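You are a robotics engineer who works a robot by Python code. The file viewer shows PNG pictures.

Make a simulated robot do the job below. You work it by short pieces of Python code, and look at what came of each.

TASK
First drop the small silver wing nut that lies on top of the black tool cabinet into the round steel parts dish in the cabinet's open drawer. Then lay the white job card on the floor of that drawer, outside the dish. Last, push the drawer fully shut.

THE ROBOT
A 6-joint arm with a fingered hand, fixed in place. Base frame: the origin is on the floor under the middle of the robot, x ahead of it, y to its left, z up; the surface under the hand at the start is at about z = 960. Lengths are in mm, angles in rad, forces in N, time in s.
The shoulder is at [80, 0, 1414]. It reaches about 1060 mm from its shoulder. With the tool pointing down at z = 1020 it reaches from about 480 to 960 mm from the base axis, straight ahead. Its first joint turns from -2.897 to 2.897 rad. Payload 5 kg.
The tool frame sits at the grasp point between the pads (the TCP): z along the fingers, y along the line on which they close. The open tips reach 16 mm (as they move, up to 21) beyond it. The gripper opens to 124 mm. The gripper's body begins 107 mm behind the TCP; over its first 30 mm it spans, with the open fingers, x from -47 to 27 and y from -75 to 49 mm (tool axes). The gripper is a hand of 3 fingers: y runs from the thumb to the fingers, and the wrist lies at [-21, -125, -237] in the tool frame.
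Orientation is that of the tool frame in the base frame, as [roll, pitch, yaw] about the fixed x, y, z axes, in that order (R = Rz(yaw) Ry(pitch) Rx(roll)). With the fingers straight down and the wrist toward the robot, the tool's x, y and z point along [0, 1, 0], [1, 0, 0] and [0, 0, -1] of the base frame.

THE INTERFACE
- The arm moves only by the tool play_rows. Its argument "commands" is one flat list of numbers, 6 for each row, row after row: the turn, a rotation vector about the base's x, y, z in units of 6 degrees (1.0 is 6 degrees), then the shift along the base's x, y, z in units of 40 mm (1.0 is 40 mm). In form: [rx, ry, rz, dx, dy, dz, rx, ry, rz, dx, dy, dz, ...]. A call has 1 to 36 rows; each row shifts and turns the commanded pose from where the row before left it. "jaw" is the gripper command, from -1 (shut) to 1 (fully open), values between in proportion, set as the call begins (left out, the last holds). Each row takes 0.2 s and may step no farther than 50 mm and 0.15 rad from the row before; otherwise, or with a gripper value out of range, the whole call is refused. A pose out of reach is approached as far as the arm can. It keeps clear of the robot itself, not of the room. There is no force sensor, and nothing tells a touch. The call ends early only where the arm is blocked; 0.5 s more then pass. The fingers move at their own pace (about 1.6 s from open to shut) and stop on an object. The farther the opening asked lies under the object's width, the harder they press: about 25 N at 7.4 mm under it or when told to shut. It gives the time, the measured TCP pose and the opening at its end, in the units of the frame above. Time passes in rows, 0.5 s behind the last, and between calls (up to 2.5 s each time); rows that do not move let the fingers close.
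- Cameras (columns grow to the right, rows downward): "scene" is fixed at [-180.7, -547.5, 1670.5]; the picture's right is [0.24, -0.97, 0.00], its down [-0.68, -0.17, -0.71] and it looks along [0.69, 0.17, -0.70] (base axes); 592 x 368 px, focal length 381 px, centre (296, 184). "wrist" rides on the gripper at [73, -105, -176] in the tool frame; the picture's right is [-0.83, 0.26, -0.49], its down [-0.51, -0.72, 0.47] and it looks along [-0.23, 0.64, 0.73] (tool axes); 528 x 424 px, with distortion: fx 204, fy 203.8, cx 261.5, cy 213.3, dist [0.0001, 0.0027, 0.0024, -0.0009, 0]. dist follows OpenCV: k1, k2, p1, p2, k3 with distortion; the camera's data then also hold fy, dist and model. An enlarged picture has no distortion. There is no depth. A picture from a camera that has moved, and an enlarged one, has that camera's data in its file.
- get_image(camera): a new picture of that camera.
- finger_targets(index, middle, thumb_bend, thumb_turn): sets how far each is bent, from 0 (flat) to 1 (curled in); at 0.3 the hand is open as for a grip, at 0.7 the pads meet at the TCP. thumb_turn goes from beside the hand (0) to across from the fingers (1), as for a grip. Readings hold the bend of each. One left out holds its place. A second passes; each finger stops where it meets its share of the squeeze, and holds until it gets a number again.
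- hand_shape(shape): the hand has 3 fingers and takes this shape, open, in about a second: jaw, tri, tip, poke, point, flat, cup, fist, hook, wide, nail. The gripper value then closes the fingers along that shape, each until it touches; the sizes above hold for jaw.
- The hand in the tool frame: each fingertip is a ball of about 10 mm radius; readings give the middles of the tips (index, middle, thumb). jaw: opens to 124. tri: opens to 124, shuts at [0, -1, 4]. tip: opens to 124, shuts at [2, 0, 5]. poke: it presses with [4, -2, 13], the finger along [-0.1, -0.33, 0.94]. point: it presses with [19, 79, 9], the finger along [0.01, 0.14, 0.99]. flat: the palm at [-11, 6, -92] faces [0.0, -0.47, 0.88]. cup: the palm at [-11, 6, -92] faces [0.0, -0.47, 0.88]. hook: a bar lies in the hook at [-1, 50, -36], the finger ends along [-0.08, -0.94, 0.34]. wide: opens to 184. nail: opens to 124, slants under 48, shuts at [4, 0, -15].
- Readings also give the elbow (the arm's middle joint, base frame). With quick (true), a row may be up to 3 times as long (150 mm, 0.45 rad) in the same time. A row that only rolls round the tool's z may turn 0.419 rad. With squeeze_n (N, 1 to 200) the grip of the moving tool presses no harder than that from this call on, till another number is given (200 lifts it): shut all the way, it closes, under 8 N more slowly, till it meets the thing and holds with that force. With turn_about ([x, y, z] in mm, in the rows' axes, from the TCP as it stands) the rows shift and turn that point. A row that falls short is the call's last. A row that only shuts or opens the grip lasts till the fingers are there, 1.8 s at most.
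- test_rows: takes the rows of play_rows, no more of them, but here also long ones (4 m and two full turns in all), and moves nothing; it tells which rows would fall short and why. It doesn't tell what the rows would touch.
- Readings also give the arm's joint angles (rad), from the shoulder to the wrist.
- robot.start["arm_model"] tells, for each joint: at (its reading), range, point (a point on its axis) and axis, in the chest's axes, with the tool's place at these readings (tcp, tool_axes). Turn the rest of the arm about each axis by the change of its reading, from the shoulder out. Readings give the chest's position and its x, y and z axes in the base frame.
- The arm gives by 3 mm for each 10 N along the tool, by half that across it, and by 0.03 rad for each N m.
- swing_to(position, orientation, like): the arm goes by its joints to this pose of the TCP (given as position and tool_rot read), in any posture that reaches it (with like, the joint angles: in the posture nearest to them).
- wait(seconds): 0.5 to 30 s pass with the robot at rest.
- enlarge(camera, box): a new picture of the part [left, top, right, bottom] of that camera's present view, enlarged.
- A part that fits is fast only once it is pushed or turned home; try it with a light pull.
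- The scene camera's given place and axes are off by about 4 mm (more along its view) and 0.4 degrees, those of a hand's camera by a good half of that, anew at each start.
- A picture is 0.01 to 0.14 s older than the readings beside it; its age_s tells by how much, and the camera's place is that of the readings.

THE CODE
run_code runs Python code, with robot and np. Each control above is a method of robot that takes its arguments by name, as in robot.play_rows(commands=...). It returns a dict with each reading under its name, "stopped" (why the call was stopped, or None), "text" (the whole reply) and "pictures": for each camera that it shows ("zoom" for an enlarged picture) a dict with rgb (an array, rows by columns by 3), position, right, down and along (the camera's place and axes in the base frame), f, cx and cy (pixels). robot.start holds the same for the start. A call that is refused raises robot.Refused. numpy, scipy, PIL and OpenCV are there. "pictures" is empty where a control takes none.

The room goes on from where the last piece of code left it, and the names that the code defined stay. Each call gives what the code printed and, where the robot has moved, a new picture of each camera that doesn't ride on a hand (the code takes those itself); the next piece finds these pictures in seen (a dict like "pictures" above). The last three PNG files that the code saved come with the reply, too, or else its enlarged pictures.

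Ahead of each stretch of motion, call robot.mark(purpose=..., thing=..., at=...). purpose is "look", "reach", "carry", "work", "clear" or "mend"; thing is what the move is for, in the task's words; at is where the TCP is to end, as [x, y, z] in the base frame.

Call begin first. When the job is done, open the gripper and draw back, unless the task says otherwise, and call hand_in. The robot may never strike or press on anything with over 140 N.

Request:
begin()

```text
The code runs in /workdir/runs/start0.
time_s: 0.0
position: [659.9, -344.1, 1166.2]
tool_rot: [3.141, 0.001, 1.57]
width: 123.6
shape: jaw
bend: [0.3, 0.3, 0.3, 0.97]
fingertips: [[8.3, 70.9, 4.2], [-16.5, 71.6, 5.0], [0.2, -72.5, 1.9]]
joint angles: [0.677, 0.777, 0.0, 1.676, 0.408, -1.894, -0.435]
elbow: [328.2, -202.0, 1146.1]
chest position: [0.1, -1.1, 1413.4]
chest axes: [[1.0, 0.0, 0.0], [0.0, 1.0, 0.0], [0.0, 0.0, 1.0]]
at 0 s; pictures: scene
```

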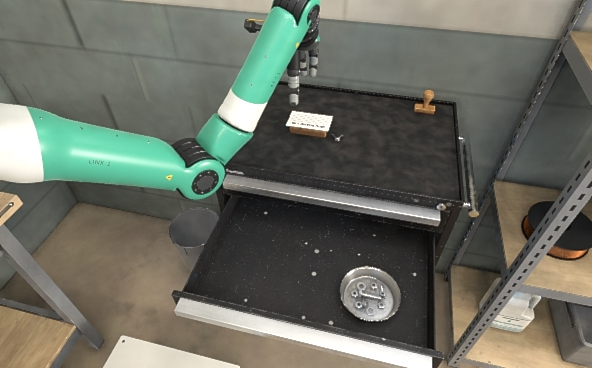

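```python
print(robot.start.keys())
for k,v in robot.start.items():
    if k not in('pictures',): print(k, v)
from PIL import Image
def sv(p,name,scale=1):
    im=Image.fromarray(p['rgb']); 
    if scale!=1: im=im.resize((int(im.width*scale),int(im.height*scale)),Image.LANCZOS)
    im.save(name)
def cam(p): return {k:v for k,v in p.items() if k!='rgb'}
s0=robot.get_image(camera='scene')['pictures']['scene']; print(cam(s0))
w0=robot.get_image(camera='wrist')['pictures']['wrist']; print(cam(w0))
sv(w0,'w0.png',2)
z1=robot.enlarge(camera='scene',box=[270,90,370,160])['pictures']['zoom']; print(cam(z1), z1['rgb'].shape)
sv(z1,'z1.png'); sv(s0,'s0.png',2.5)
```

```text
dict_keys(['stopped', 'text', 'time_s', 'position', 'tool_rot', 'width', 'shape', 'bend', 'fingertips', 'joint angles', 'elbow', 'chest position', 'chest axes', 'pictures', 'arm_model'])
stopped None
text time_s: 0.0
position: [659.9, -344.1, 1166.2]
tool_rot: [3.141, 0.001, 1.57]
width: 123.6
shape: jaw
bend: [0.3, 0.3, 0.3, 0.97]
fingertips: [[8.3, 70.9, 4.2], [-16.5, 71.6, 5.0], [0.2, -72.5, 1.9]]
joint angles: [0.677, 0.777, 0.0, 1.676, 0.408, -1.894, -0.435]
elbow: [328.2, -202.0, 1146.1]
chest position: [0.1, -1.1, 1413.4]
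chest axes: [[1.0, 0.0, 0.0], [0.0, 1.0, 0.0], [0.0, 0.0, 1.0]]
time_s 0.0
position [659.9, -344.1, 1166.2]
tool_rot [3.141, 0.001, 1.57]
width 123.6
shape jaw
bend [0.3, 0.3, 0.3, 0.97]
fingertips [[8.3, 70.9, 4.2], [-16.5, 71.6, 5.0], [0.2, -72.5, 1.9]]
joint angles [0.677, 0.777, 0.0, 1.676, 0.408, -1.894, -0.435]
elbow [328.2, -202.0, 1146.1]
chest position [0.1, -1.1, 1413.4]
chest axes [[1.0, 0.0, 0.0], [0.0, 1.0, 0.0], [0.0, 0.0, 1.0]]
arm_model {'at': [0.67684, 0.77632, 0.0, 1.67482, 0.40876, -1.89333, -0.43406], 'range': [[-2.86234, 2.86234], [-1.15192, 2.16421], [0.0, 0.0], [0.03491, 2.56563], [-2.86234, 2.86234], [-2.00713, 0.95993], [-3.00197, 3.00197]], 'point': [[80.0, 0.1, 106.9], [80.0, 0.1, 0.2], [148.0, -54.6, -88.6], [328.6, -199.8, -268.2], [410.9, -265.9, -202.6], [535.2, -365.7, -9.7], [577.3, -365.7, -65.6]], 'axis': [[0.0, 0.0, -1.0], [-0.6264, -0.7795, 0.0], [0.0, 0.0, 0.0], [-0.6264, -0.7795, 0.0], [0.4965, -0.3989, 0.7709], [-0.336, -0.9072, -0.2531], [0.6018, -0.0001, -0.7986]], 'slides': [False, False, False, False, False, False, False], 'tcp': [660.0, -344.4, -247.2], 'tool_axes': [[0.0001, 1.0, 0.0], [1.0, -0.0001, 0.0], [0.0, 0.0, -1.0]]}
{'position': array([-180.7, -547.5, 1670.5]), 'right': array([ 0.2379, -0.9713,  0.    ]), 'down': array([-0.6839, -0.1675, -0.7101]), 'along': array([ 0.6897,  0.1689, -0.7041]), 'f': 380.9, 'cx': 296.0, 'cy': 184.0, 'age_s': 0.078}
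{'position': array([ 556.4, -271.7, 1342. ]), 'right': array([ 0.2614, -0.8296,  0.4935]), 'down': array([-0.7207, -0.5078, -0.472 ]), 'along': array([ 0.6421, -0.2322, -0.7306]), 'f': 204.0, 'cx': 261.5, 'cy': 213.3, 'fy': 203.8, 'dist': array([ 0.0001,  0.0027,  0.0024, -0.0009,  0.    ]), 'model': 'radial', 'age_s': 0.015}
{'position': array([-180.7, -547.5, 1670.5]), 'right': array([ 0.2379, -0.9713,  0.    ]), 'down': array([-0.6839, -0.1675, -0.7101]), 'along': array([ 0.6897,  0.1689, -0.7041]), 'f': 2002.2, 'cx': 169.8, 'cy': 494.2, 'age_s': 0.078} (368, 592, 3)
at 0 s; pictures: w0.png, z1.png, s0.png
```

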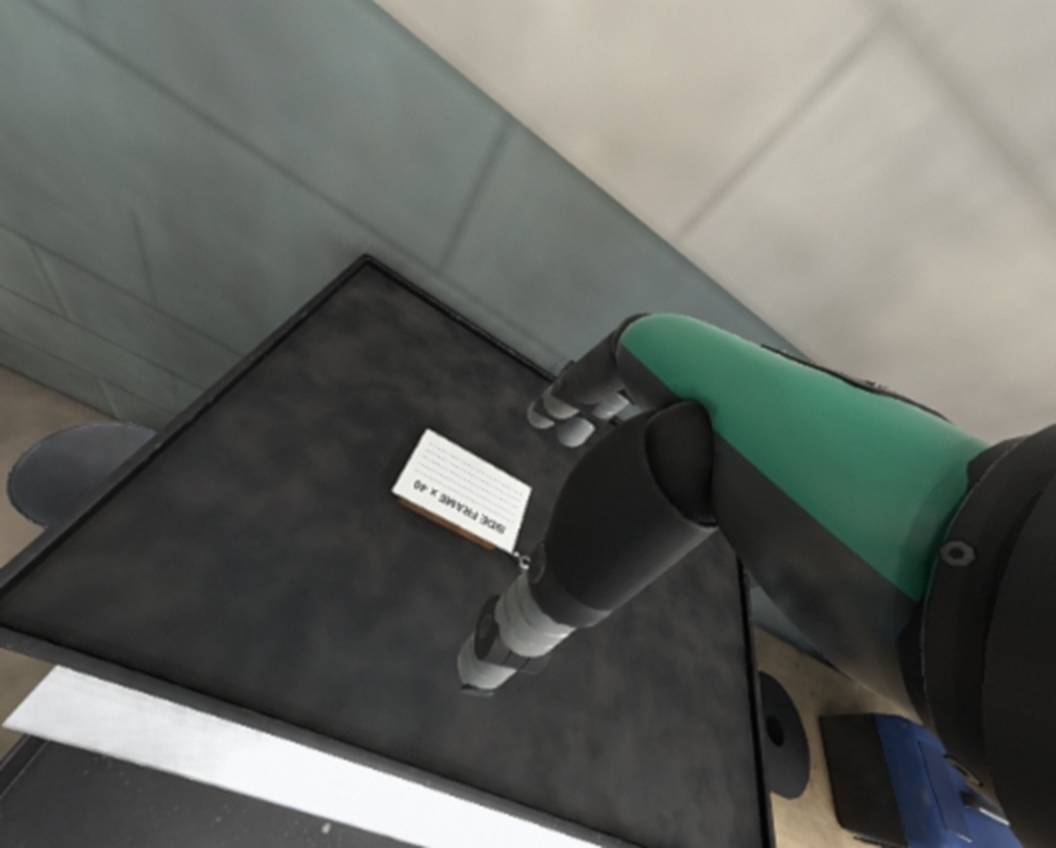

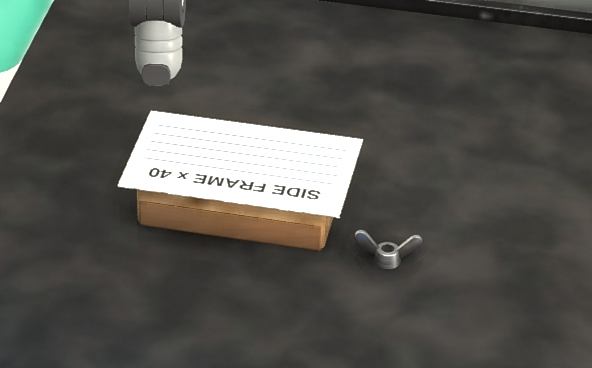

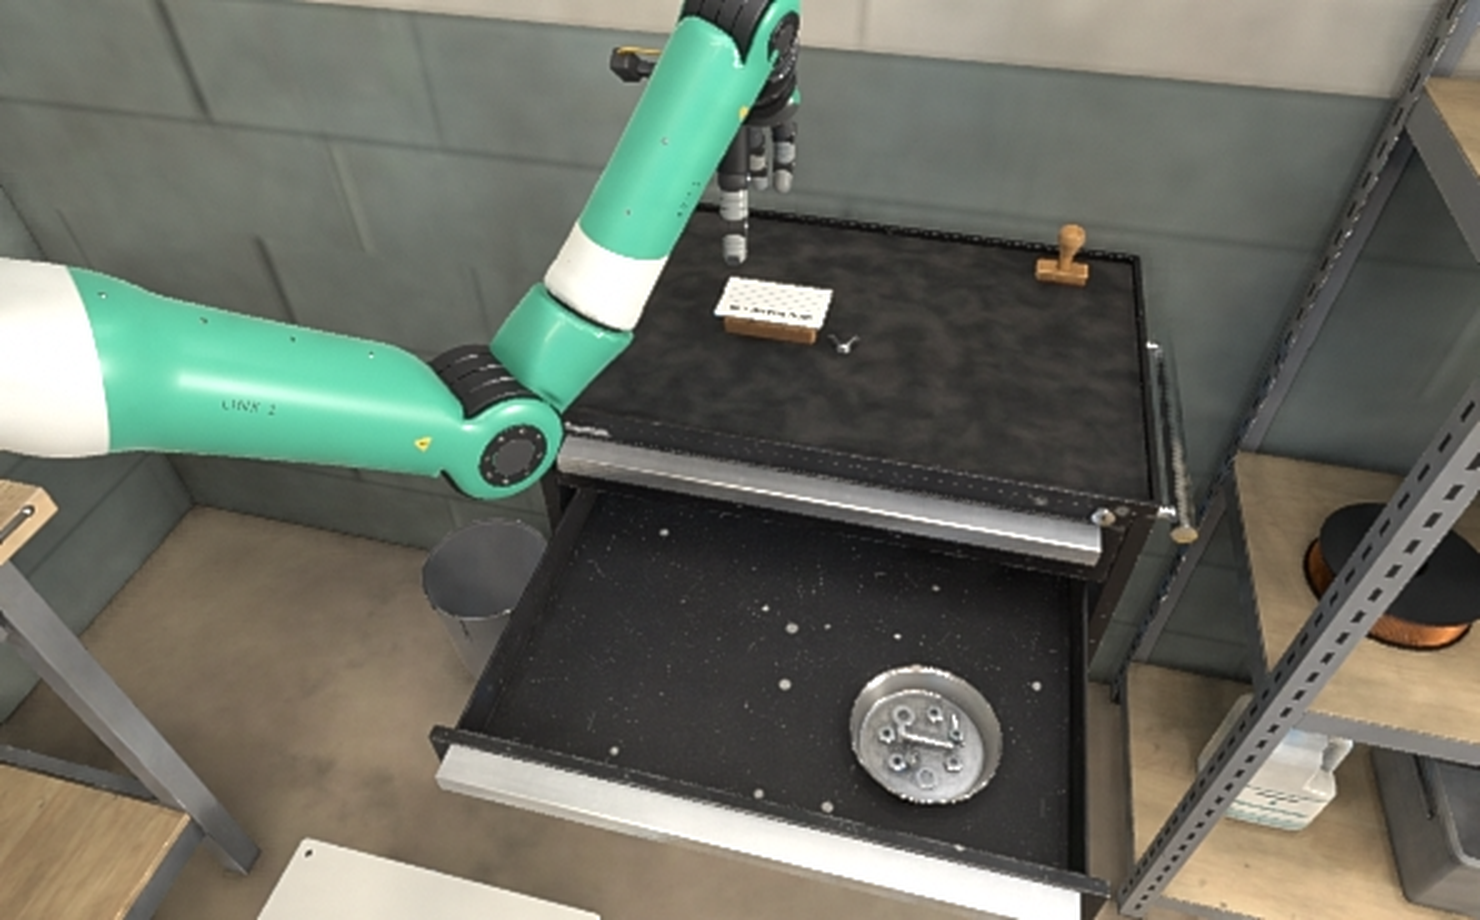

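```python
zw=robot.enlarge(camera='wrist',box=[185,205,285,295])['pictures']['zoom']; print(cam(zw), zw['rgb'].shape)
sv(zw,'zw.png',2)
z2=robot.enlarge(camera='scene',box=[280,100,350,150])['pictures']['zoom']; print(cam(z2))
sv(z2,'z2.png',2)
z3=robot.enlarge(camera='scene',box=[320,250,450,368])['pictures']['zoom']; print(cam(z3))
sv(z3,'z3.png',2)
```

```text
{'position': array([ 556.4, -271.7, 1342. ]), 'right': array([ 0.2614, -0.8296,  0.4935]), 'down': array([-0.7207, -0.5078, -0.472 ]), 'along': array([ 0.6421, -0.2322, -0.7306]), 'f': 963.7, 'cx': 388.9, 'cy': 39.5, 'age_s': 0.015} (425, 528, 3)
{'position': array([-180.7, -547.5, 1670.5]), 'right': array([ 0.2379, -0.9713,  0.    ]), 'down': array([-0.6839, -0.1675, -0.7101]), 'along': array([ 0.6897,  0.1689, -0.7041]), 'f': 2803.1, 'cx': 156.2, 'cy': 618.2, 'age_s': 0.078}
{'position': array([-180.7, -547.5, 1670.5]), 'right': array([ 0.2379, -0.9713,  0.    ]), 'down': array([-0.6839, -0.1675, -0.7101]), 'along': array([ 0.6897,  0.1689, -0.7041]), 'f': 1187.7, 'cx': 18.4, 'cy': -205.8, 'age_s': 0.078}
at 0 s; pictures: zw.png, z2.png, z3.png
```

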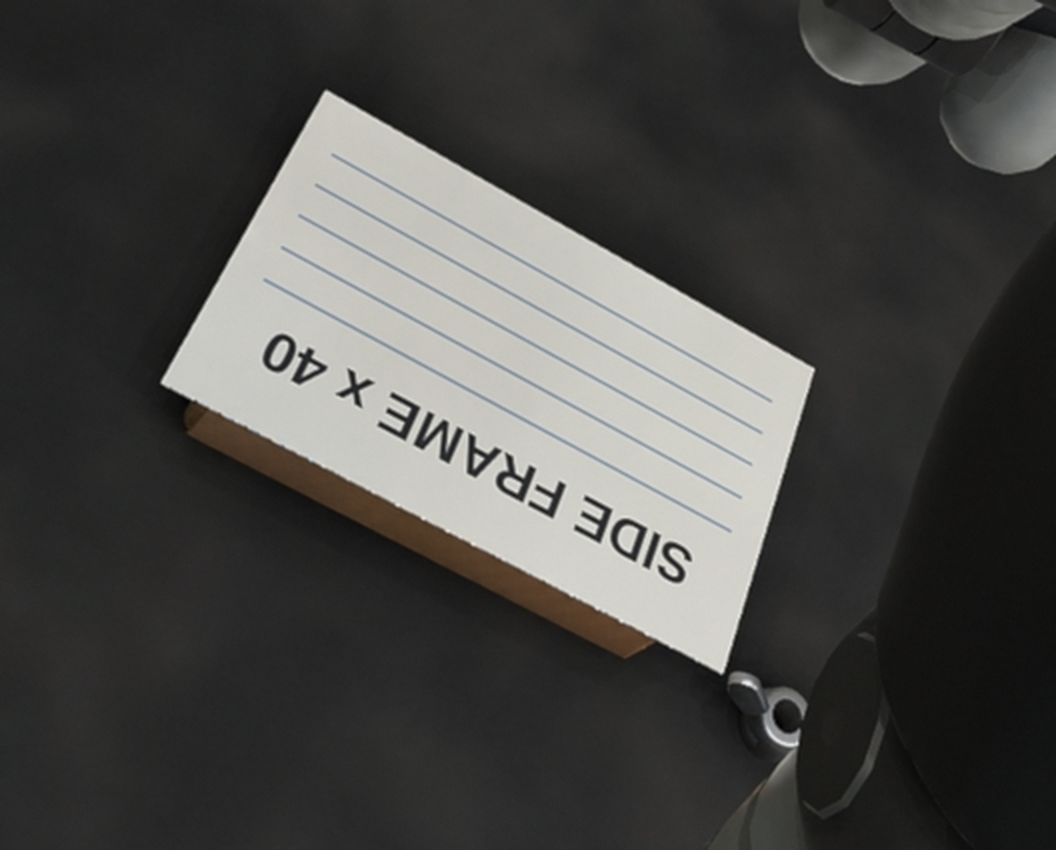

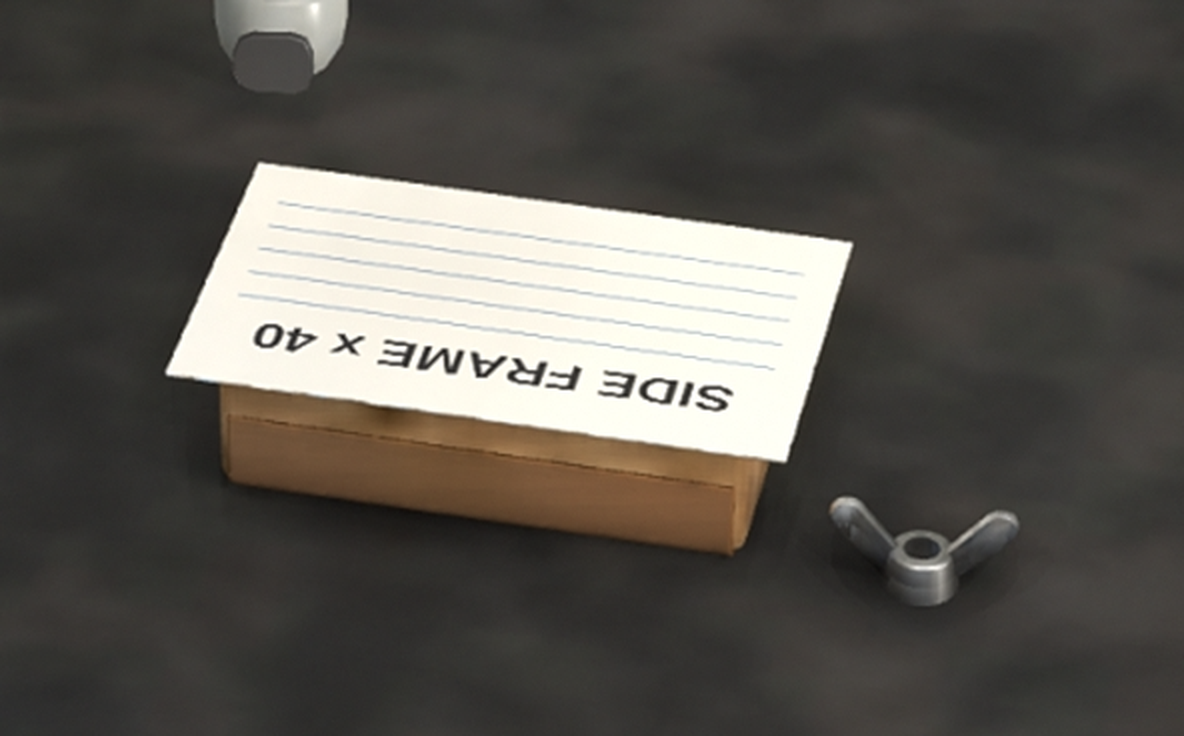

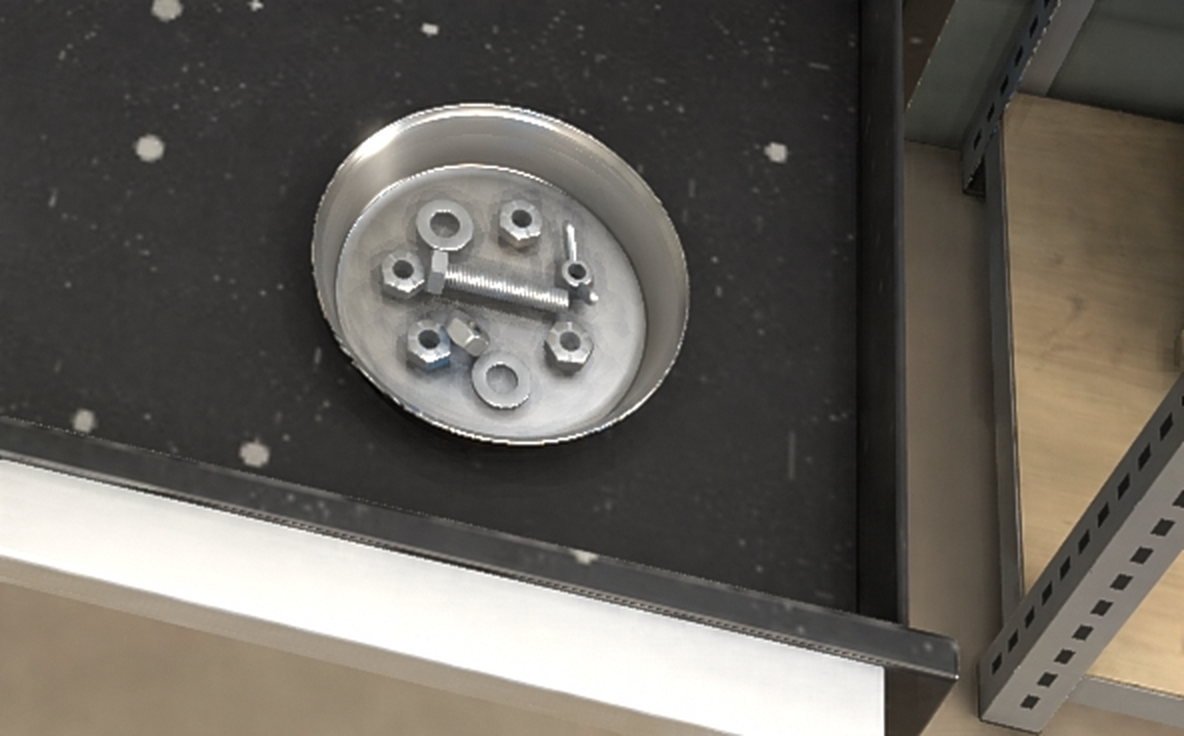

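```python
import cv2
def ray(p,u,v,s=1):
    # u,v in picture scaled by s
    u=(u+0.5)/s-0.5; v=(v+0.5)/s-0.5
    if 'dist' in p:
        K=np.array([[p['f'],0,p['cx']],[0,p.get('fy',p['f']),p['cy']],[0,0,1]])
        x,y=cv2.undistortPoints(np.array([[[u,v]]],float),K,np.array(p['dist'],float))[0,0]
    else:
        x=(u-p['cx'])/p['f']; y=(v-p['cy'])/p['f']
    d=p['along']+x*p['right']+y*p['down']
    return np.array(p['position'],float), d/np.linalg.norm(d)
def tri(*rs):
    A=np.zeros((3,3));b=np.zeros(3)
    for o,d in rs:
        M=np.eye(3)-np.outer(d,d);A+=M;b+=M@o
    X=np.linalg.solve(A,b)
    e=[np.linalg.norm((X-o)-((X-o)@d)*d) for o,d in rs]
    return X.round(1),np.round(e,1)
def atz(r,z):
    o,d=r; return (o+d*(z-o[2])/d[2]).round(1)
def proj(p,X,s=1):
    X=np.array(X,float)-p['position']
    x=X@p['right']/(X@p['along']);y=X@p['down']/(X@p['along'])
    if 'dist' in p:
        k1,k2,p1,p2,k3=p['dist'];r2=x*x+y*y;c=1+k1*r2+k2*r2*r2+k3*r2**3
        x,y=x*c+2*p1*x*y+p2*(r2+2*x*x), y*c+p1*(r2+2*y*y)+2*p2*x*y
    return np.array([(p['f']*x+p['cx']+.5)*s-.5,(p.get('fy',p['f'])*y+p['cy']+.5)*s-.5])
for n,a,b in [('farL',(326,89),(259,162)),('farR',(815,369),(853,242)),('nearR',(724,674),(786,462)),('nearL',(161,383),(165,376)),('nut hole',(790,714),(922,547)),('wingL',(742,683),(846,507)),('blockbotR',(626,658),(733,554)),('blockbotL',(187,431),(230,482))]:
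    print(n,tri(ray(zw,*a,2),ray(z2,*b,2)))
for n,a in [('nut hole',(922,547)),('nut bottom front',(922,605)),('wingL',(846,507)),('wingR',(1003,520))]:
    for z in (960,970,980): print(n,z,atz(ray(z2,*a,2),z))
```

```text
farL (array([ 800.4, -291.7,  987.2]), array([3.9, 3.9]))
farR (array([ 802.3, -421. ,  985.5]), array([3.8, 3.8]))
nearR (array([ 723.8, -421. ,  986. ]), array([3.4, 3.4]))
nearL (array([ 722.2, -291.9,  987.2]), array([3.4, 3.4]))
nut hole (array([ 733.8, -448.9,  962.1]), array([3.5, 3.5]))
wingL (array([ 731.4, -432.5,  970.7]), array([4., 4.]))
blockbotR (array([ 730.7, -410.3,  955.7]), array([3.6, 3.6]))
blockbotL (array([ 729.9, -303. ,  956.4]), array([3.7, 3.7]))
nut hole 960 [ 740.6 -450.7  960. ]
nut hole 970 [ 727.7 -452.1  970. ]
nut hole 980 [ 714.7 -453.5  980. ]
nut bottom front 960 [ 721.7 -453.9  960. ]
nut bottom front 970 [ 709.  -455.2  970. ]
nut bottom front 980 [ 696.3 -456.5  980. ]
wingL 960 [ 750.2 -433.3  960. ]
wingL 970 [ 737.1 -434.9  970. ]
wingL 980 [ 724.  -436.5  980. ]
wingR 960 [ 753.6 -465.5  960. ]
wingR 970 [ 740.4 -466.7  970. ]
wingR 980 [ 727.3 -467.8  980. ]
at 0 s; pictures: none, as the robot has not moved
```

```python
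za=robot.enlarge(camera='wrist',box=[0,290,170,424])['pictures']['zoom']; print(cam(za), za['rgb'].shape)
def gam(p,g=0.6):
    q=dict(p); q['rgb']=(255*(p['rgb']/255.)**g).astype(np.uint8); return q
sv(gam(za),'za.png',2)
zb=robot.enlarge(camera='scene',box=[160,150,340,270])['pictures']['zoom']; print(cam(zb))
sv(gam(zb),'zb.png',2)
zc=robot.enlarge(camera='scene',box=[160,250,300,340])['pictures']['zoom']; print(cam(zc))
sv(gam(zc),'zc.png',2)
```

```text
{'position': array([ 556.4, -271.7, 1342. ]), 'right': array([ 0.2614, -0.8296,  0.4935]), 'down': array([-0.7207, -0.5078, -0.472 ]), 'along': array([ 0.6421, -0.2322, -0.7306]), 'f': 642.5, 'cx': 812.5, 'cy': -233.7, 'age_s': 0.015} (425, 528, 3)
{'position': array([-180.7, -547.5, 1670.5]), 'right': array([ 0.2379, -0.9713,  0.    ]), 'down': array([-0.6839, -0.1675, -0.7101]), 'along': array([ 0.6897,  0.1689, -0.7041]), 'f': 1168.0, 'cx': 437.1, 'cy': 104.3, 'age_s': 0.078}
{'position': array([-180.7, -547.5, 1670.5]), 'right': array([ 0.2379, -0.9713,  0.    ]), 'down': array([-0.6839, -0.1675, -0.7101]), 'along': array([ 0.6897,  0.1689, -0.7041]), 'f': 1557.3, 'cx': 565.9, 'cy': -269.9, 'age_s': 0.078}
at 0 s; pictures: za.png, zb.png, zc.png
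```

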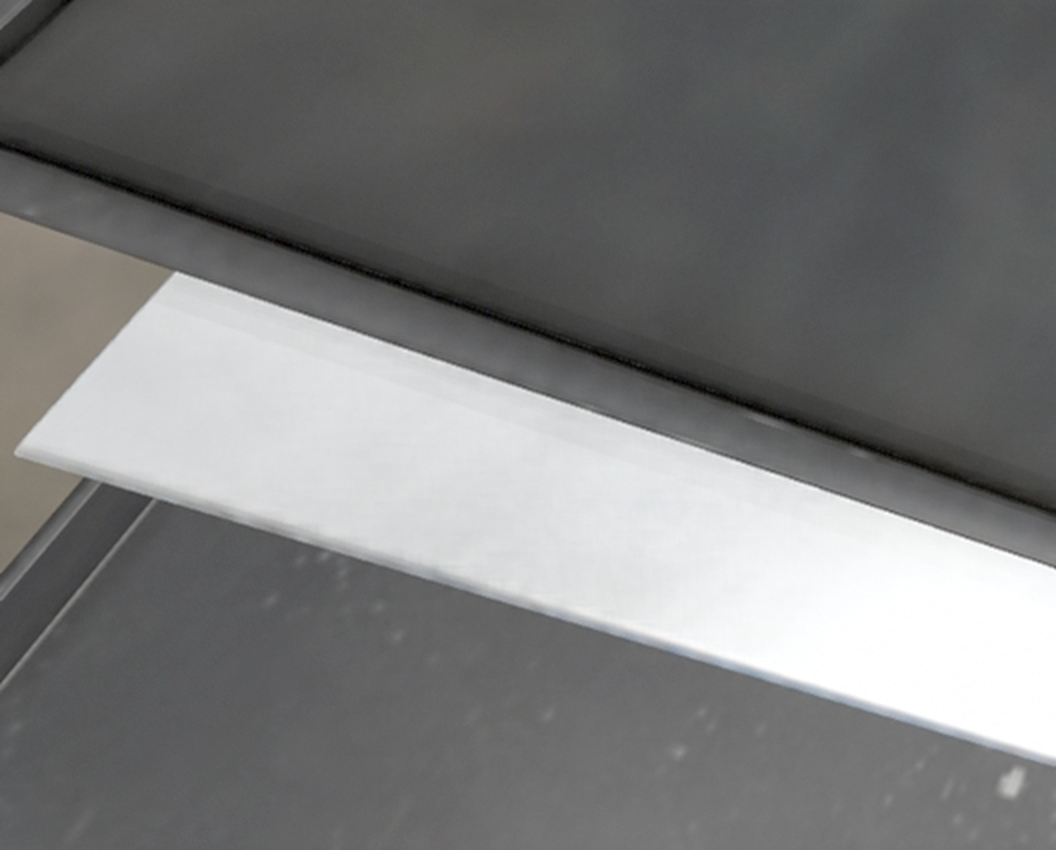

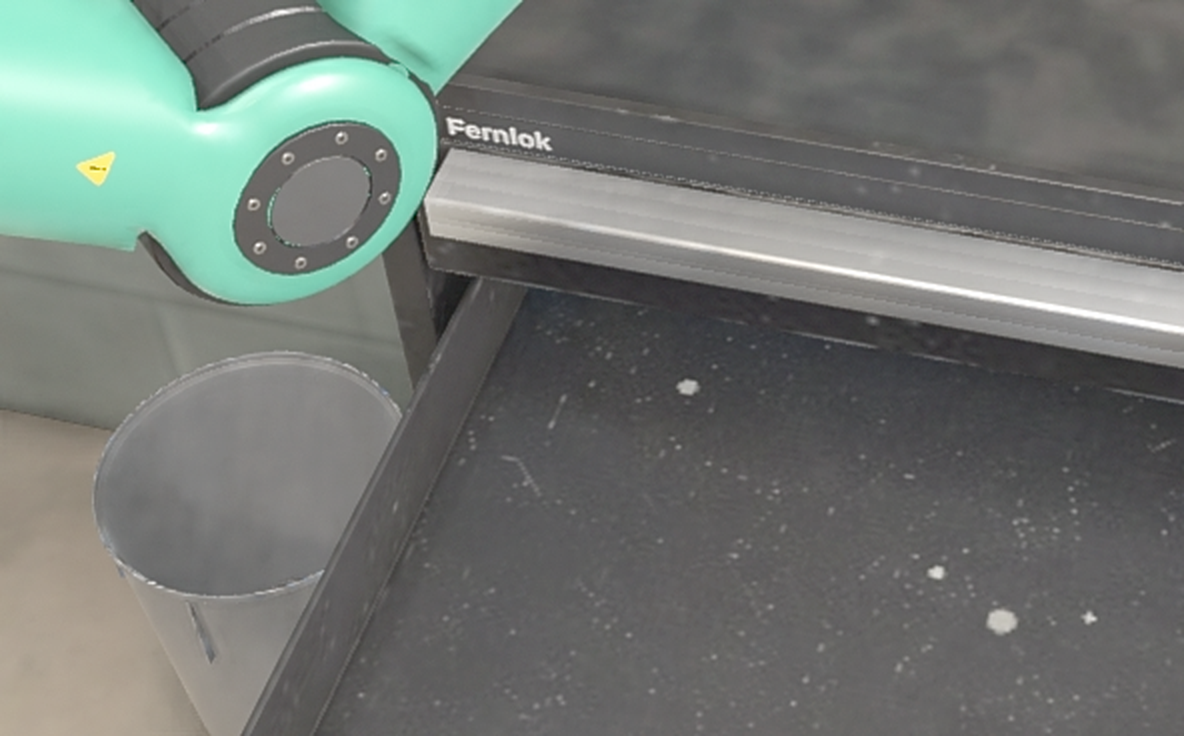

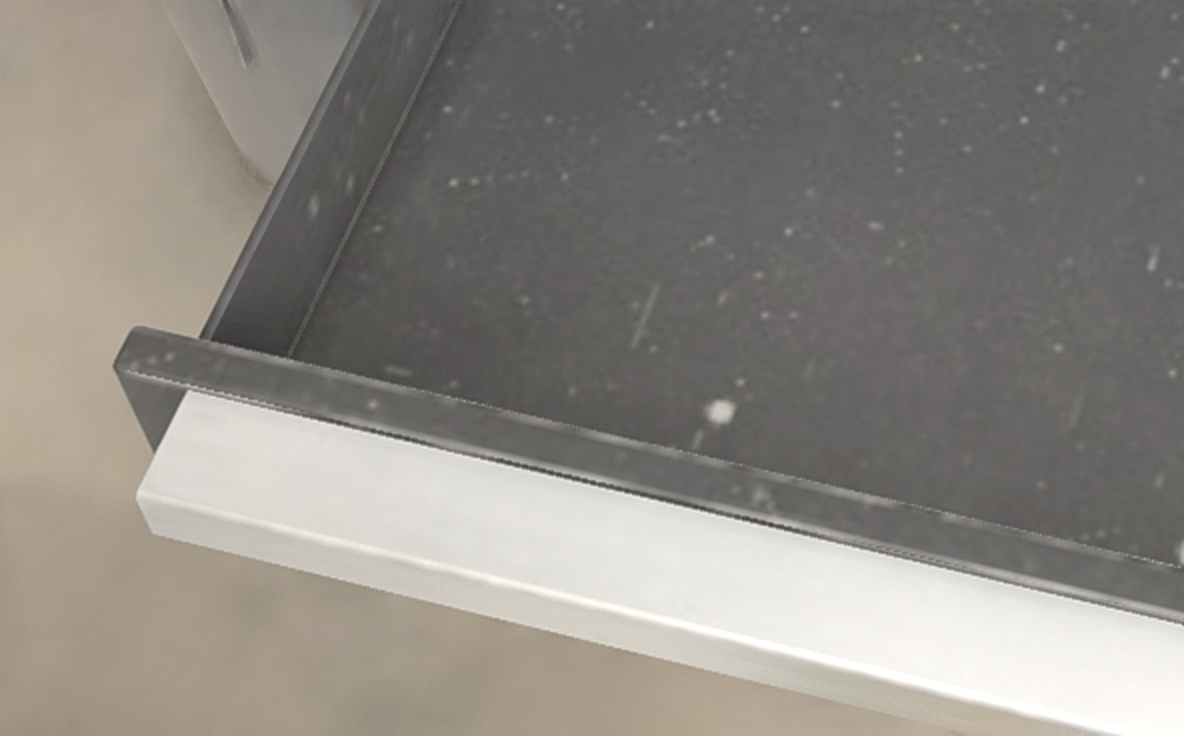

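```python
print('top handle corner',tri(ray(za,15,453,2),ray(zb,425,202,2)))
print('speck',tri(ray(za,1012,782,2),ray(zb,688,386,2)))
for z in (760,780,800,820,840):
    print(z,'speck w',atz(ray(za,1012,782,2),z),'s',atz(ray(zb,688,386,2),z))
zd=robot.enlarge(camera='scene',box=[380,170,490,270])['pictures']['zoom']; print(cam(zd))
sv(gam(zd),'zd.png',2)
ze=robot.enlarge(camera='scene',box=[380,310,470,368])['pictures']['zoom']; print(cam(ze))
sv(gam(ze),'ze.png',2)
zf=robot.enlarge(camera='scene',box=[260,0,360,115])['pictures']['zoom']; print(cam(zf))
sv(gam(zf,.8),'zf.png',2)
```

```text
top handle corner (array([ 507.2, -164.6,  923.1]), array([3.2, 3.2]))
speck (array([ 479.5, -340.1,  891.7]), array([40.2, 40.2]))
760 speck w [ 481.6 -406.3  760. ] s [ 562.8 -266.6  760. ]
780 speck w [ 484.2 -401.7  780. ] s [ 546.5 -272.7  780. ]
800 speck w [ 486.7 -397.1  800. ] s [ 530.2 -278.9  800. ]
820 speck w [ 489.3 -392.5  820. ] s [ 513.8 -285.1  820. ]
840 speck w [ 491.9 -387.8  840. ] s [ 497.5 -291.2  840. ]
{'position': array([-180.7, -547.5, 1670.5]), 'right': array([ 0.2379, -0.9713,  0.    ]), 'down': array([-0.6839, -0.1675, -0.7101]), 'along': array([ 0.6897,  0.1689, -0.7041]), 'f': 1401.5, 'cx': -215.5, 'cy': 51.5, 'age_s': 0.078}
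{'position': array([-180.7, -547.5, 1670.5]), 'right': array([ 0.2379, -0.9713,  0.    ]), 'down': array([-0.6839, -0.1675, -0.7101]), 'along': array([ 0.6897,  0.1689, -0.7041]), 'f': 2416.5, 'cx': -522.5, 'cy': -799.4, 'age_s': 0.078}
{'position': array([-180.7, -547.5, 1670.5]), 'right': array([ 0.2379, -0.9713,  0.    ]), 'down': array([-0.6839, -0.1675, -0.7101]), 'along': array([ 0.6897,  0.1689, -0.7041]), 'f': 1218.7, 'cx': 251.2, 'cy': 588.8, 'age_s': 0.078}
at 0 s; pictures: zd.png, ze.png, zf.png
```

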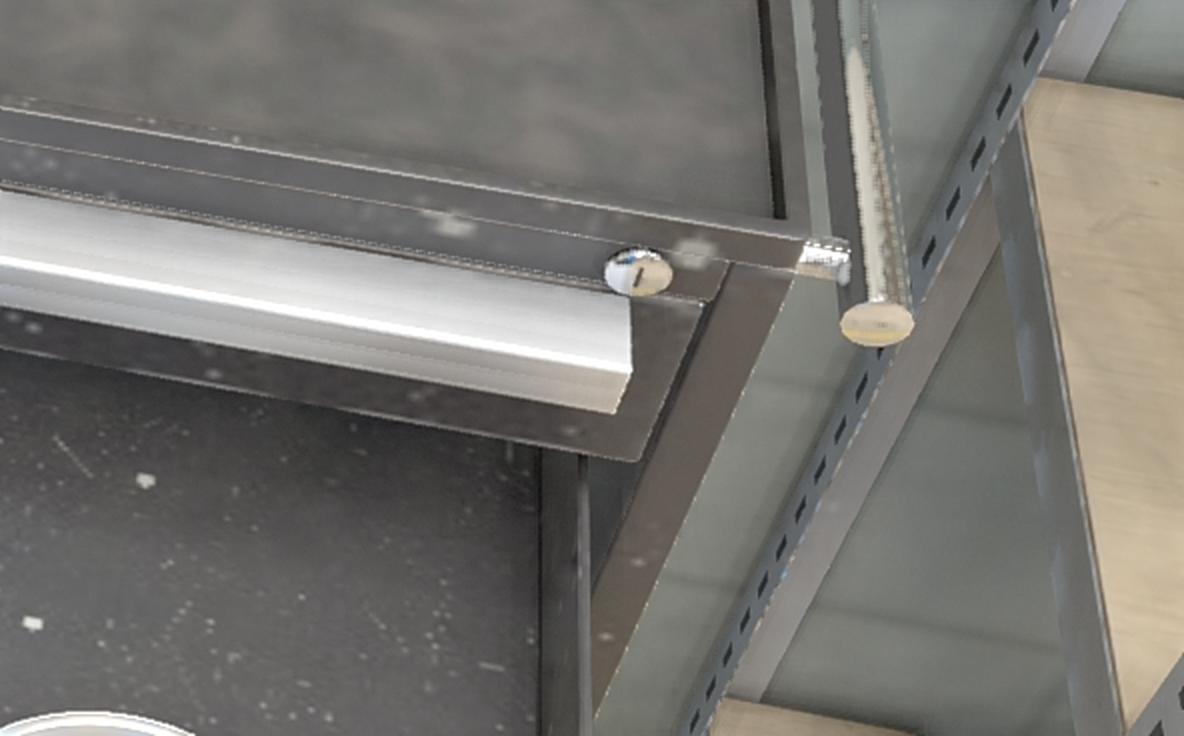

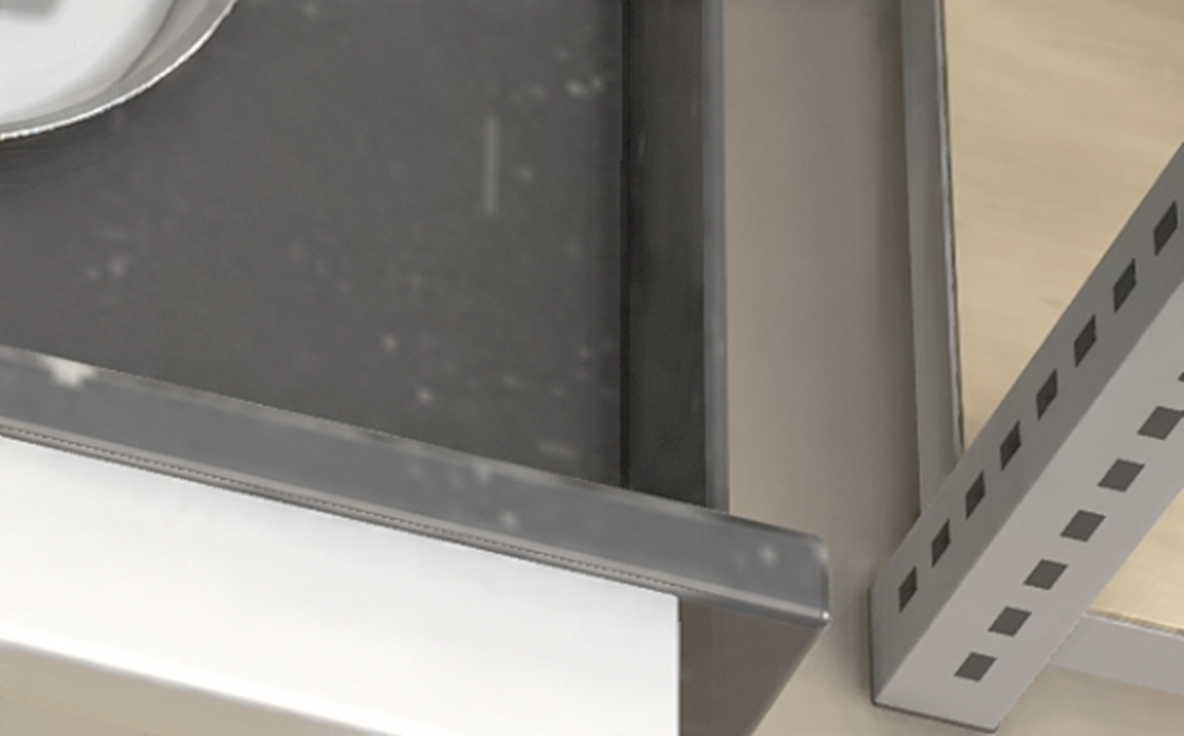

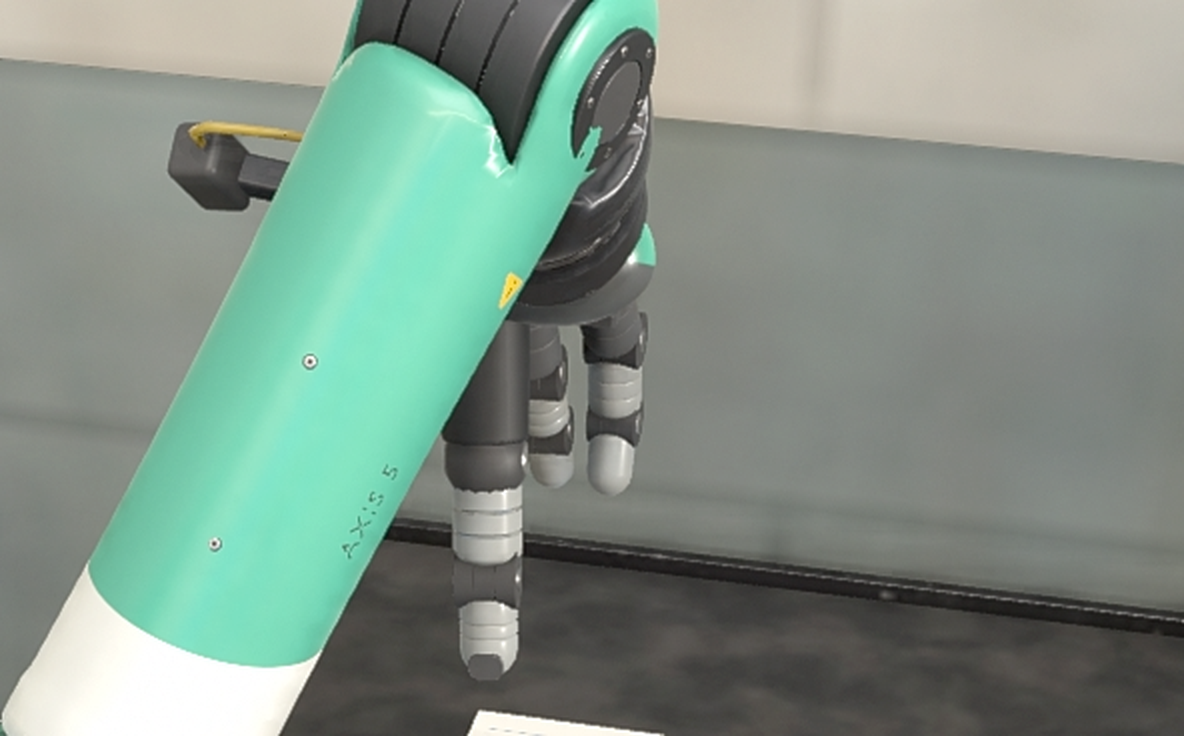

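```python
from scipy.spatial.transform import Rotation as Rot
print('speck',tri(ray(za,1012,782,2),ray(zb,936,572,2)))
R0=Rot.from_euler('xyz',robot.start['tool_rot']).as_matrix(); P0=np.array(robot.start['position'])
for t in robot.start['fingertips']:
    X=P0+R0@np.array(t); print(X.round(1),proj(zf,X,2).round(1),proj(w0,X,2).round(1))
print('top handle R corner top',[atz(ray(zd,631,372,2),z) for z in (923,)])
print('top handle L back',atz(ray(zb,451,148,2),923), 'R back',atz(ray(zd,631,296,2),923))
for z in (800,820,830,840,850,860):
    print(z,'open handle L front',atz(ray(zc,137,494,2),z),'L back',atz(ray(zc,188,391,2),z),'R back',atz(ray(ze,679,597,2),z))
```

```text
speck (array([ 482.1, -411.7,  752.4]), array([3.9, 3.9]))
[ 730.8 -335.9 1162. ] [529.8 468.2] [539.3 414.2]
[ 731.5 -360.7 1161.3] [587.9 476.2] [570.2 433.7]
[ 587.4 -343.8 1164.3] [463.  648.8] [474.8 668.6]
top handle R corner top [array([ 510.8, -755.6,  923. ])]
top handle L back [ 543.8 -166.5  923. ] R back [ 546.9 -756.4  923. ]
800 open handle L front [ 177.6 -155.   800. ] L back [ 212.  -154.8  800. ] R back [ 212.6 -762.5  800. ]
820 open handle L front [ 169.4 -164.   820. ] L back [ 203.  -163.8  820. ] R back [ 203.6 -757.6  820. ]
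830 open handle L front [ 165.3 -168.5  830. ] L back [ 198.4 -168.3  830. ] R back [ 199.1 -755.1  830. ]
840 open handle L front [ 161.1 -173.   840. ] L back [ 193.9 -172.8  840. ] R back [ 194.6 -752.6  840. ]
850 open handle L front [ 157.  -177.5  850. ] L back [ 189.4 -177.3  850. ] R back [ 190.  -750.1  850. ]
860 open handle L front [ 152.9 -182.   860. ] L back [ 184.9 -181.8  860. ] R back [ 185.5 -747.7  860. ]
at 0 s; pictures: none, as the robot has not moved
```

```python
from scipy.optimize import least_squares
def pose(r): return np.array(r['position'],float), Rot.from_euler('xyz',r['tool_rot']).as_matrix()
def corr(p,d):
    # d: 6 params in the camera's own axes (mm, deg)
    M=np.array([p['right'],p['down'],p['along']]).T
    M2=M@Rot.from_rotvec(np.radians(d[3:6])).as_matrix()
    q=dict(p); q['position']=np.array(p['position'])+M@d[:3]; q['right'],q['down'],q['along']=M2.T
    return q
def iswrist(p): return abs(p['position'][0]+180.7)>1
OBS=[] # (name, picture, u, v, scale, sigma_px)
KNOWN={}
def ob(n,p,uv,s=2,sig=2.): OBS.append((n,p,uv[0],uv[1],s,sig))
for n,a,b in [('farL',(326,89),(259,162)),('farR',(815,369),(853,242)),('nearR',(724,674),(786,462)),('nearL',(161,383),(165,376)),('nut',(790,712),(922,546)),('blockR',(626,658),(733,554)),('blockL',(187,431),(230,482))]:
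    ob(n,zw,a);ob(n,z2,b)
ob('hL',za,(15,453),sig=3);ob('hL',zb,(425,202),sig=3)
ob('sp1',za,(1012,782),sig=3);ob('sp1',zb,(936,572))
for n,t,uv in zip(('i0','m0','t0'),robot.start['fingertips'],[(552,466),(610,472),(488,650)]):
    KNOWN[n]=P0+R0@np.array(t); ob(n,zf,uv,sig=3)
def BA(verbose=True):
    global DS,DW,PT
    names=sorted({o[0] for o in OBS if o[0] not in KNOWN})
    X0=[tri(*[ray(o[1],o[2],o[3],o[4]) for o in OBS if o[0]==n])[0] for n in names]
    def f(x):
        ds,dw=x[:6],x[6:12]; pts=dict(zip(names,x[12:].reshape(-1,3))); pts.update(KNOWN)
        r=list(ds/np.array([3,3,5,.3,.3,.3]))+list(dw/np.array([1.7,1.7,2.5,.18,.18,.18]))
        for n,p,u,v,s,sig in OBS:
            r+=list((proj(corr(p,dw if iswrist(p) else ds),pts[n],s)-[u,v])/sig)
        return np.array(r)
    S=least_squares(f,np.r_[np.zeros(12),np.ravel(X0)])
    DS,DW=S.x[:6],S.x[6:12]; PT=dict(zip(names,S.x[12:].reshape(-1,3)))
    if verbose:
        C=np.linalg.inv(S.jac.T@S.jac); sd=np.sqrt(np.diag(C))
        print('DS',DS.round(2),'DW',DW.round(2),'cost',S.cost.round(1),'n',len(S.fun))
        for i,n in enumerate(names): print(n,PT[n].round(1),sd[12+3*i:15+3*i].round(1))
        r=S.fun[12:].reshape(-1,2)
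        for o,e in zip(OBS,r):
            if np.abs(e).max()>2: print('  resid',o[0],iswrist(o[1]),e.round(1))
def C(p): return corr(p,DW if iswrist(p) else DS)
BA()
print('dish floor centre',atz(ray(C(z3),490,300,2),756))
for uv in [(312,255),(690,295),(480,103),(530,443)]:
    print([atz(ray(C(z3),*uv,2),z) for z in (780,790)])
zg=robot.enlarge(camera='wrist',box=[215,180,315,260])['pictures']['zoom']
for n in ('i0','m0'): print(proj(zg,KNOWN[n],2),proj(C(zg),KNOWN[n],2))
sv(gam(zg,.8),'zg.png',2)
```

```text
DS [-2.7  -1.23  2.29 -0.07 -0.37  0.02] DW [-1.27 -0.78 -2.18  0.07 -0.05  0.01] cost 4.3 n 54
blockL [ 726.7 -297.1  958.4] [3.  1.2 3. ]
blockR [ 726.3 -403.6  959.4] [2.9 1.1 2.8]
farL [ 795.8 -285.9  990.2] [3.6 1.2 3. ]
farR [ 796.  -413.9  990.5] [3.3 1.  2.8]
hL [ 505.2 -158.6  922.7] [2.1 1.9 3.4]
nearL [ 719.1 -286.1  989. ] [2.9 1.2 2.7]
nearR [ 719.4 -414.3  989.8] [2.8 1.  2.6]
nut [ 729.6 -441.7  966. ] [2.9 1.1 2.8]
sp1 [ 480.2 -405.5  754.6] [2.4 1.7 4.4]
dish floor centre [ 346.9 -604.1  756. ]
[array([ 335.8, -528.8,  780. ]), array([ 330., -529.,  790.])]
[array([ 354.8, -681.5,  780. ]), array([ 348.8, -680. ,  790. ])]
[array([ 425.9, -587.9,  780. ]), array([ 419.1, -587.4,  790. ])]
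[array([ 275.9, -624.4,  780. ]), array([ 270.8, -623.5,  790. ])]
[574.2704766  287.60450388] [585.99717463 297.44857323]
[737.56498509 390.5975034 ] [747.76527259 399.39560327]
at 0 s; pictures: zg.png
```

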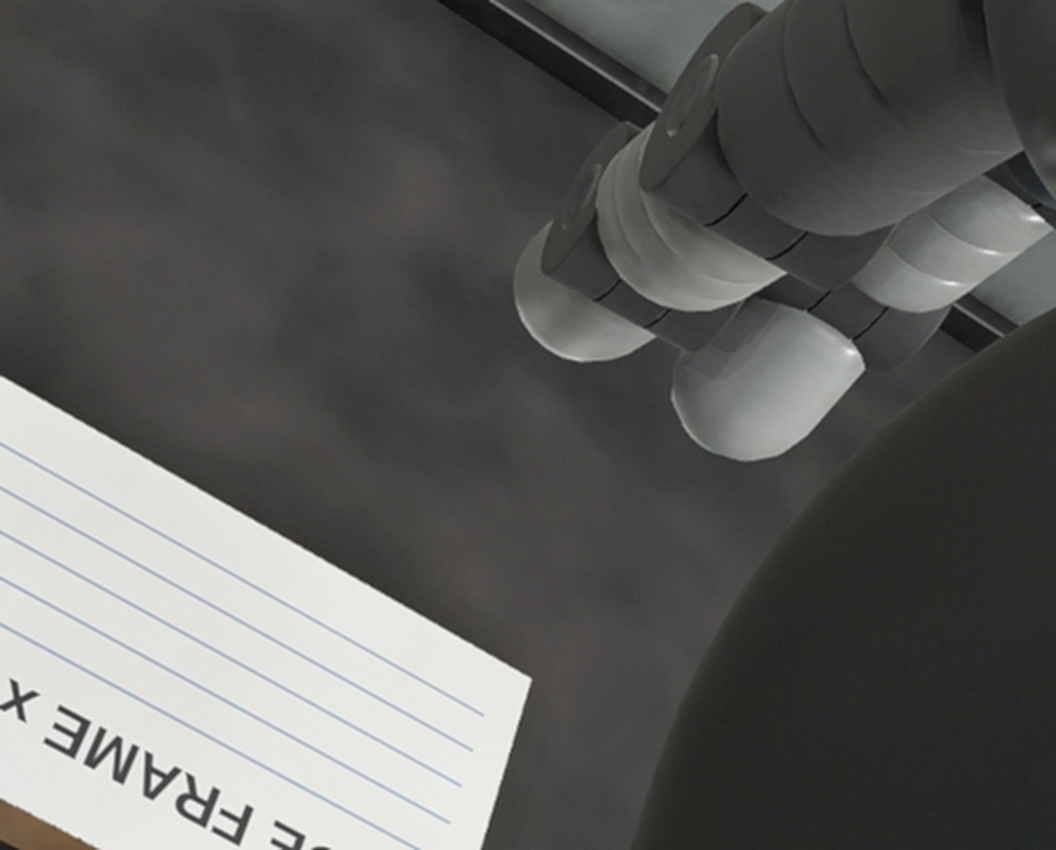

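```python
ob('i0',zg,(587,288),sig=5); ob('m0',zg,(745,388),sig=5)
BA()
from scipy.spatial.transform import Slerp
RD=np.array([[0,1,0],[1,0,0],[0,0,-1.]]).T
def Rz(d): return Rot.from_euler('z',d,degrees=True).as_matrix()
def Ry(d): return Rot.from_euler('y',d,degrees=True).as_matrix()
def Rx(d): return Rot.from_euler('x',d,degrees=True).as_matrix()
def rows_from(poses):
    out=[]
    for (p,R),(q,S) in zip(poses[:-1],poses[1:]):
        out+=list(np.degrees(Rot.from_matrix(S@R.T).as_rotvec())/6)+list((np.array(q)-p)/40)
    return [float(x) for x in out]
def path(way,step=40,rstep=0.11,ease=True,blend=40,n=None):
    # smooth path through waypoints (rounded corners), evenly eased
    Ps=np.array([w[0] for w in way],float); Rs=Rot.from_matrix(np.array([w[1] for w in way]))
    d=[max(np.linalg.norm(Ps[i+1]-Ps[i]),(Rs[i+1]*Rs[i].inv()).magnitude()*step/rstep,1e-6) for i in range(len(way)-1)]
    s=np.r_[0,np.cumsum(d)]; L=s[-1]; sl=Slerp(s,Rs)
    def at(t):
        b=min(blend,t,L-t); ts=np.clip(t+np.linspace(-b,b,21),0,L)
        return np.array([np.interp(ts,s,Ps[:,k]).mean() for k in range(3)]), sl(ts).mean().as_matrix()
    if n is None: n=int(np.ceil(L/step))+(1 if ease else 0)
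    w=np.ones(n)
    if ease and n>2: w[0]=w[-1]=.5
    T=np.r_[0,np.cumsum(w)]/w.sum()*L
    return [at(min(t,L)) for t in T]
CUR=(P0.copy(),R0.copy())
def test(way):
    r=robot.test_rows(commands=rows_from([CUR]+way)); print(r['text']); return r
test([(np.array([730,-446,1030.]),RD),(np.array([730,-446,955.]),RD),(np.array([730,-446,1030.]),RD),(np.array([400,-590,1020.]),Rz(-30)@RD),(np.array([347,-604,790.]),Rz(-30)@RD)])
test([(np.array([757,-350,1040.]),RD),(np.array([757,-350,990.]),RD),(np.array([757,-350,1040.]),RD),(np.array([370,-380,1020.]),RD),(np.array([370,-380,770.]),RD)])
test([(np.array([370,-420,1020.]),RD),(np.array([140,-460,900.]),RD),(np.array([140,-460,815.]),RD),(np.array([300,-460,815.]),RD),(np.array([500,-460,815.]),RD)])
```

```text
DS [-2.57 -1.44  2.78 -0.09 -0.38  0.04] DW [-1.27  0.18 -2.97  0.03 -0.03  0.01] cost 4.8 n 58
blockL [ 724.7 -297.6  959.9] [1.6 0.8 2.2]
blockR [ 724.3 -403.7  960.8] [1.6 0.8 2. ]
farL [ 793.4 -286.4  991.7] [2.1 0.7 2.3]
farR [ 793.7 -414.   991.8] [1.8 0.8 2. ]
hL [ 504.  -159.4  924.1] [1.5 1.4 2.9]
nearL [ 717.1 -286.6  990.4] [1.5 0.7 2. ]
nearR [ 717.4 -414.4  991.1] [1.5 0.8 1.8]
nut [ 727.6 -441.8  967.4] [1.6 0.9 2. ]
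sp1 [ 478.8 -405.6  756.5] [1.8 1.6 3.5]
every row is in reach
fingertips at the last pose, as now bent (base frame): [[413.0, -632.0, 786.0], [401.0, -654.0, 785.0], [285.0, -568.0, 788.0]]
every row is in reach
fingertips at the last pose, as now bent (base frame): [[441.0, -371.0, 766.0], [442.0, -396.0, 765.0], [298.0, -380.0, 768.0]]
every row is in reach
fingertips at the last pose, as now bent (base frame): [[571.0, -451.0, 811.0], [572.0, -476.0, 810.0], [428.0, -460.0, 813.0]]
at 0 s; pictures: scene
```

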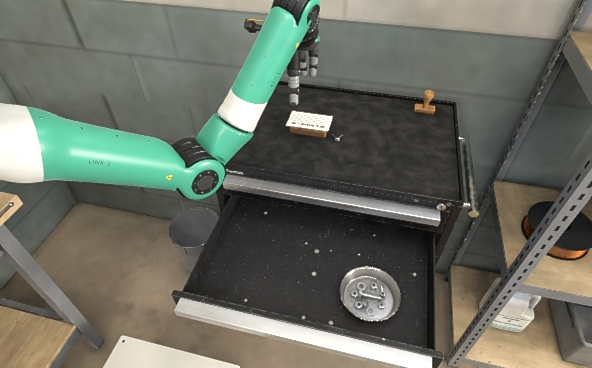

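```python
LAST=None
def show(r):
    print({k:r.get(k) for k in ('stopped','time_s','position','tool_rot','width','bend','fingertips','joint angles','elbow')})
def go(way,jaw=None,squeeze_n=None,**kw):
    global CUR,LAST
    poses=path([CUR]+way,**kw)
    a=dict(commands=rows_from(poses))
    if jaw is not None: a['jaw']=jaw
    if squeeze_n is not None: a['squeeze_n']=squeeze_n
    r=robot.play_rows(**a); CUR=poses[-1]; LAST=r; print(len(poses)-1,'rows'); show(r)
    return r
def tips(r):
    p,R=pose(r); return (p+np.array(r['fingertips'])@R.T).round(1)
robot.mark(purpose='reach',thing='wing nut',at=[728,-446,1010])
r=robot.hand_shape(shape='nail'); show(r)
r=go([(np.array([728,-446,1060.]),RD),(np.array([728,-446,1010.]),RD)],jaw=-0.58,step=30)
print(r['text']); print(tips(r))
w1=robot.get_image(camera='wrist')['pictures']['wrist']; sv(gam(w1,.8),'w1.png',2)
z4=robot.enlarge(camera='scene',box=[290,75,390,155])['pictures']['zoom']; sv(gam(z4,.8),'z4.png',2)
```

```text
{'stopped': None, 'time_s': 0.9, 'position': [659.9, -344.1, 1166.2], 'tool_rot': [3.141, 0.001, 1.57], 'width': 118.9, 'bend': [0.32, 0.9, 0.3, 0.97], 'fingertips': [[0.8, 67.6, 3.8], [-12.7, -4.5, -51.0], [0.2, -72.5, 1.9]], 'joint angles': [0.677, 0.777, 0.0, 1.676, 0.408, -1.894, -0.435], 'elbow': [328.2, -202.0, 1146.1]}
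9 rows
{'stopped': None, 'time_s': 3.2, 'position': [727.9, -445.3, 1009.8], 'tool_rot': [3.141, -0.001, 1.57], 'width': 26.1, 'bend': [0.72, 0.93, 0.5, 1.0], 'fingertips': [[5.2, 22.5, -14.3], [-13.2, -5.2, -56.7], [2.0, -24.1, -15.8]], 'joint angles': [0.731, 0.857, 0.0, 1.028, 0.421, -1.391, -0.702], 'elbow': [331.9, -226.4, 1172.3]}
time_s: 3.2
position: [727.9, -445.3, 1009.8]
tool_rot: [3.141, -0.001, 1.57]
width: 26.1
shape: nail
bend: [0.72, 0.93, 0.5, 1.0]
fingertips: [[5.2, 22.5, -14.3], [-13.2, -5.2, -56.7], [2.0, -24.1, -15.8]]
joint angles: [0.731, 0.857, 0.0, 1.028, 0.421, -1.391, -0.702]
elbow: [331.9, -226.4, 1172.3]
joints allow a turn about the tool's z of: [2.094, -0.524]
chest position: [0.1, -1.1, 1413.4]
chest axes: [[1.0, 0.0, 0.0], [0.0, 1.0, 0.0001], [0.0, -0.0001, 1.0]]
[[ 750.4 -440.1 1024.1]
 [ 722.7 -458.6 1066.5]
 [ 703.8 -443.3 1025.6]]
at 3 s; pictures: scene, w1.png, z4.png
```

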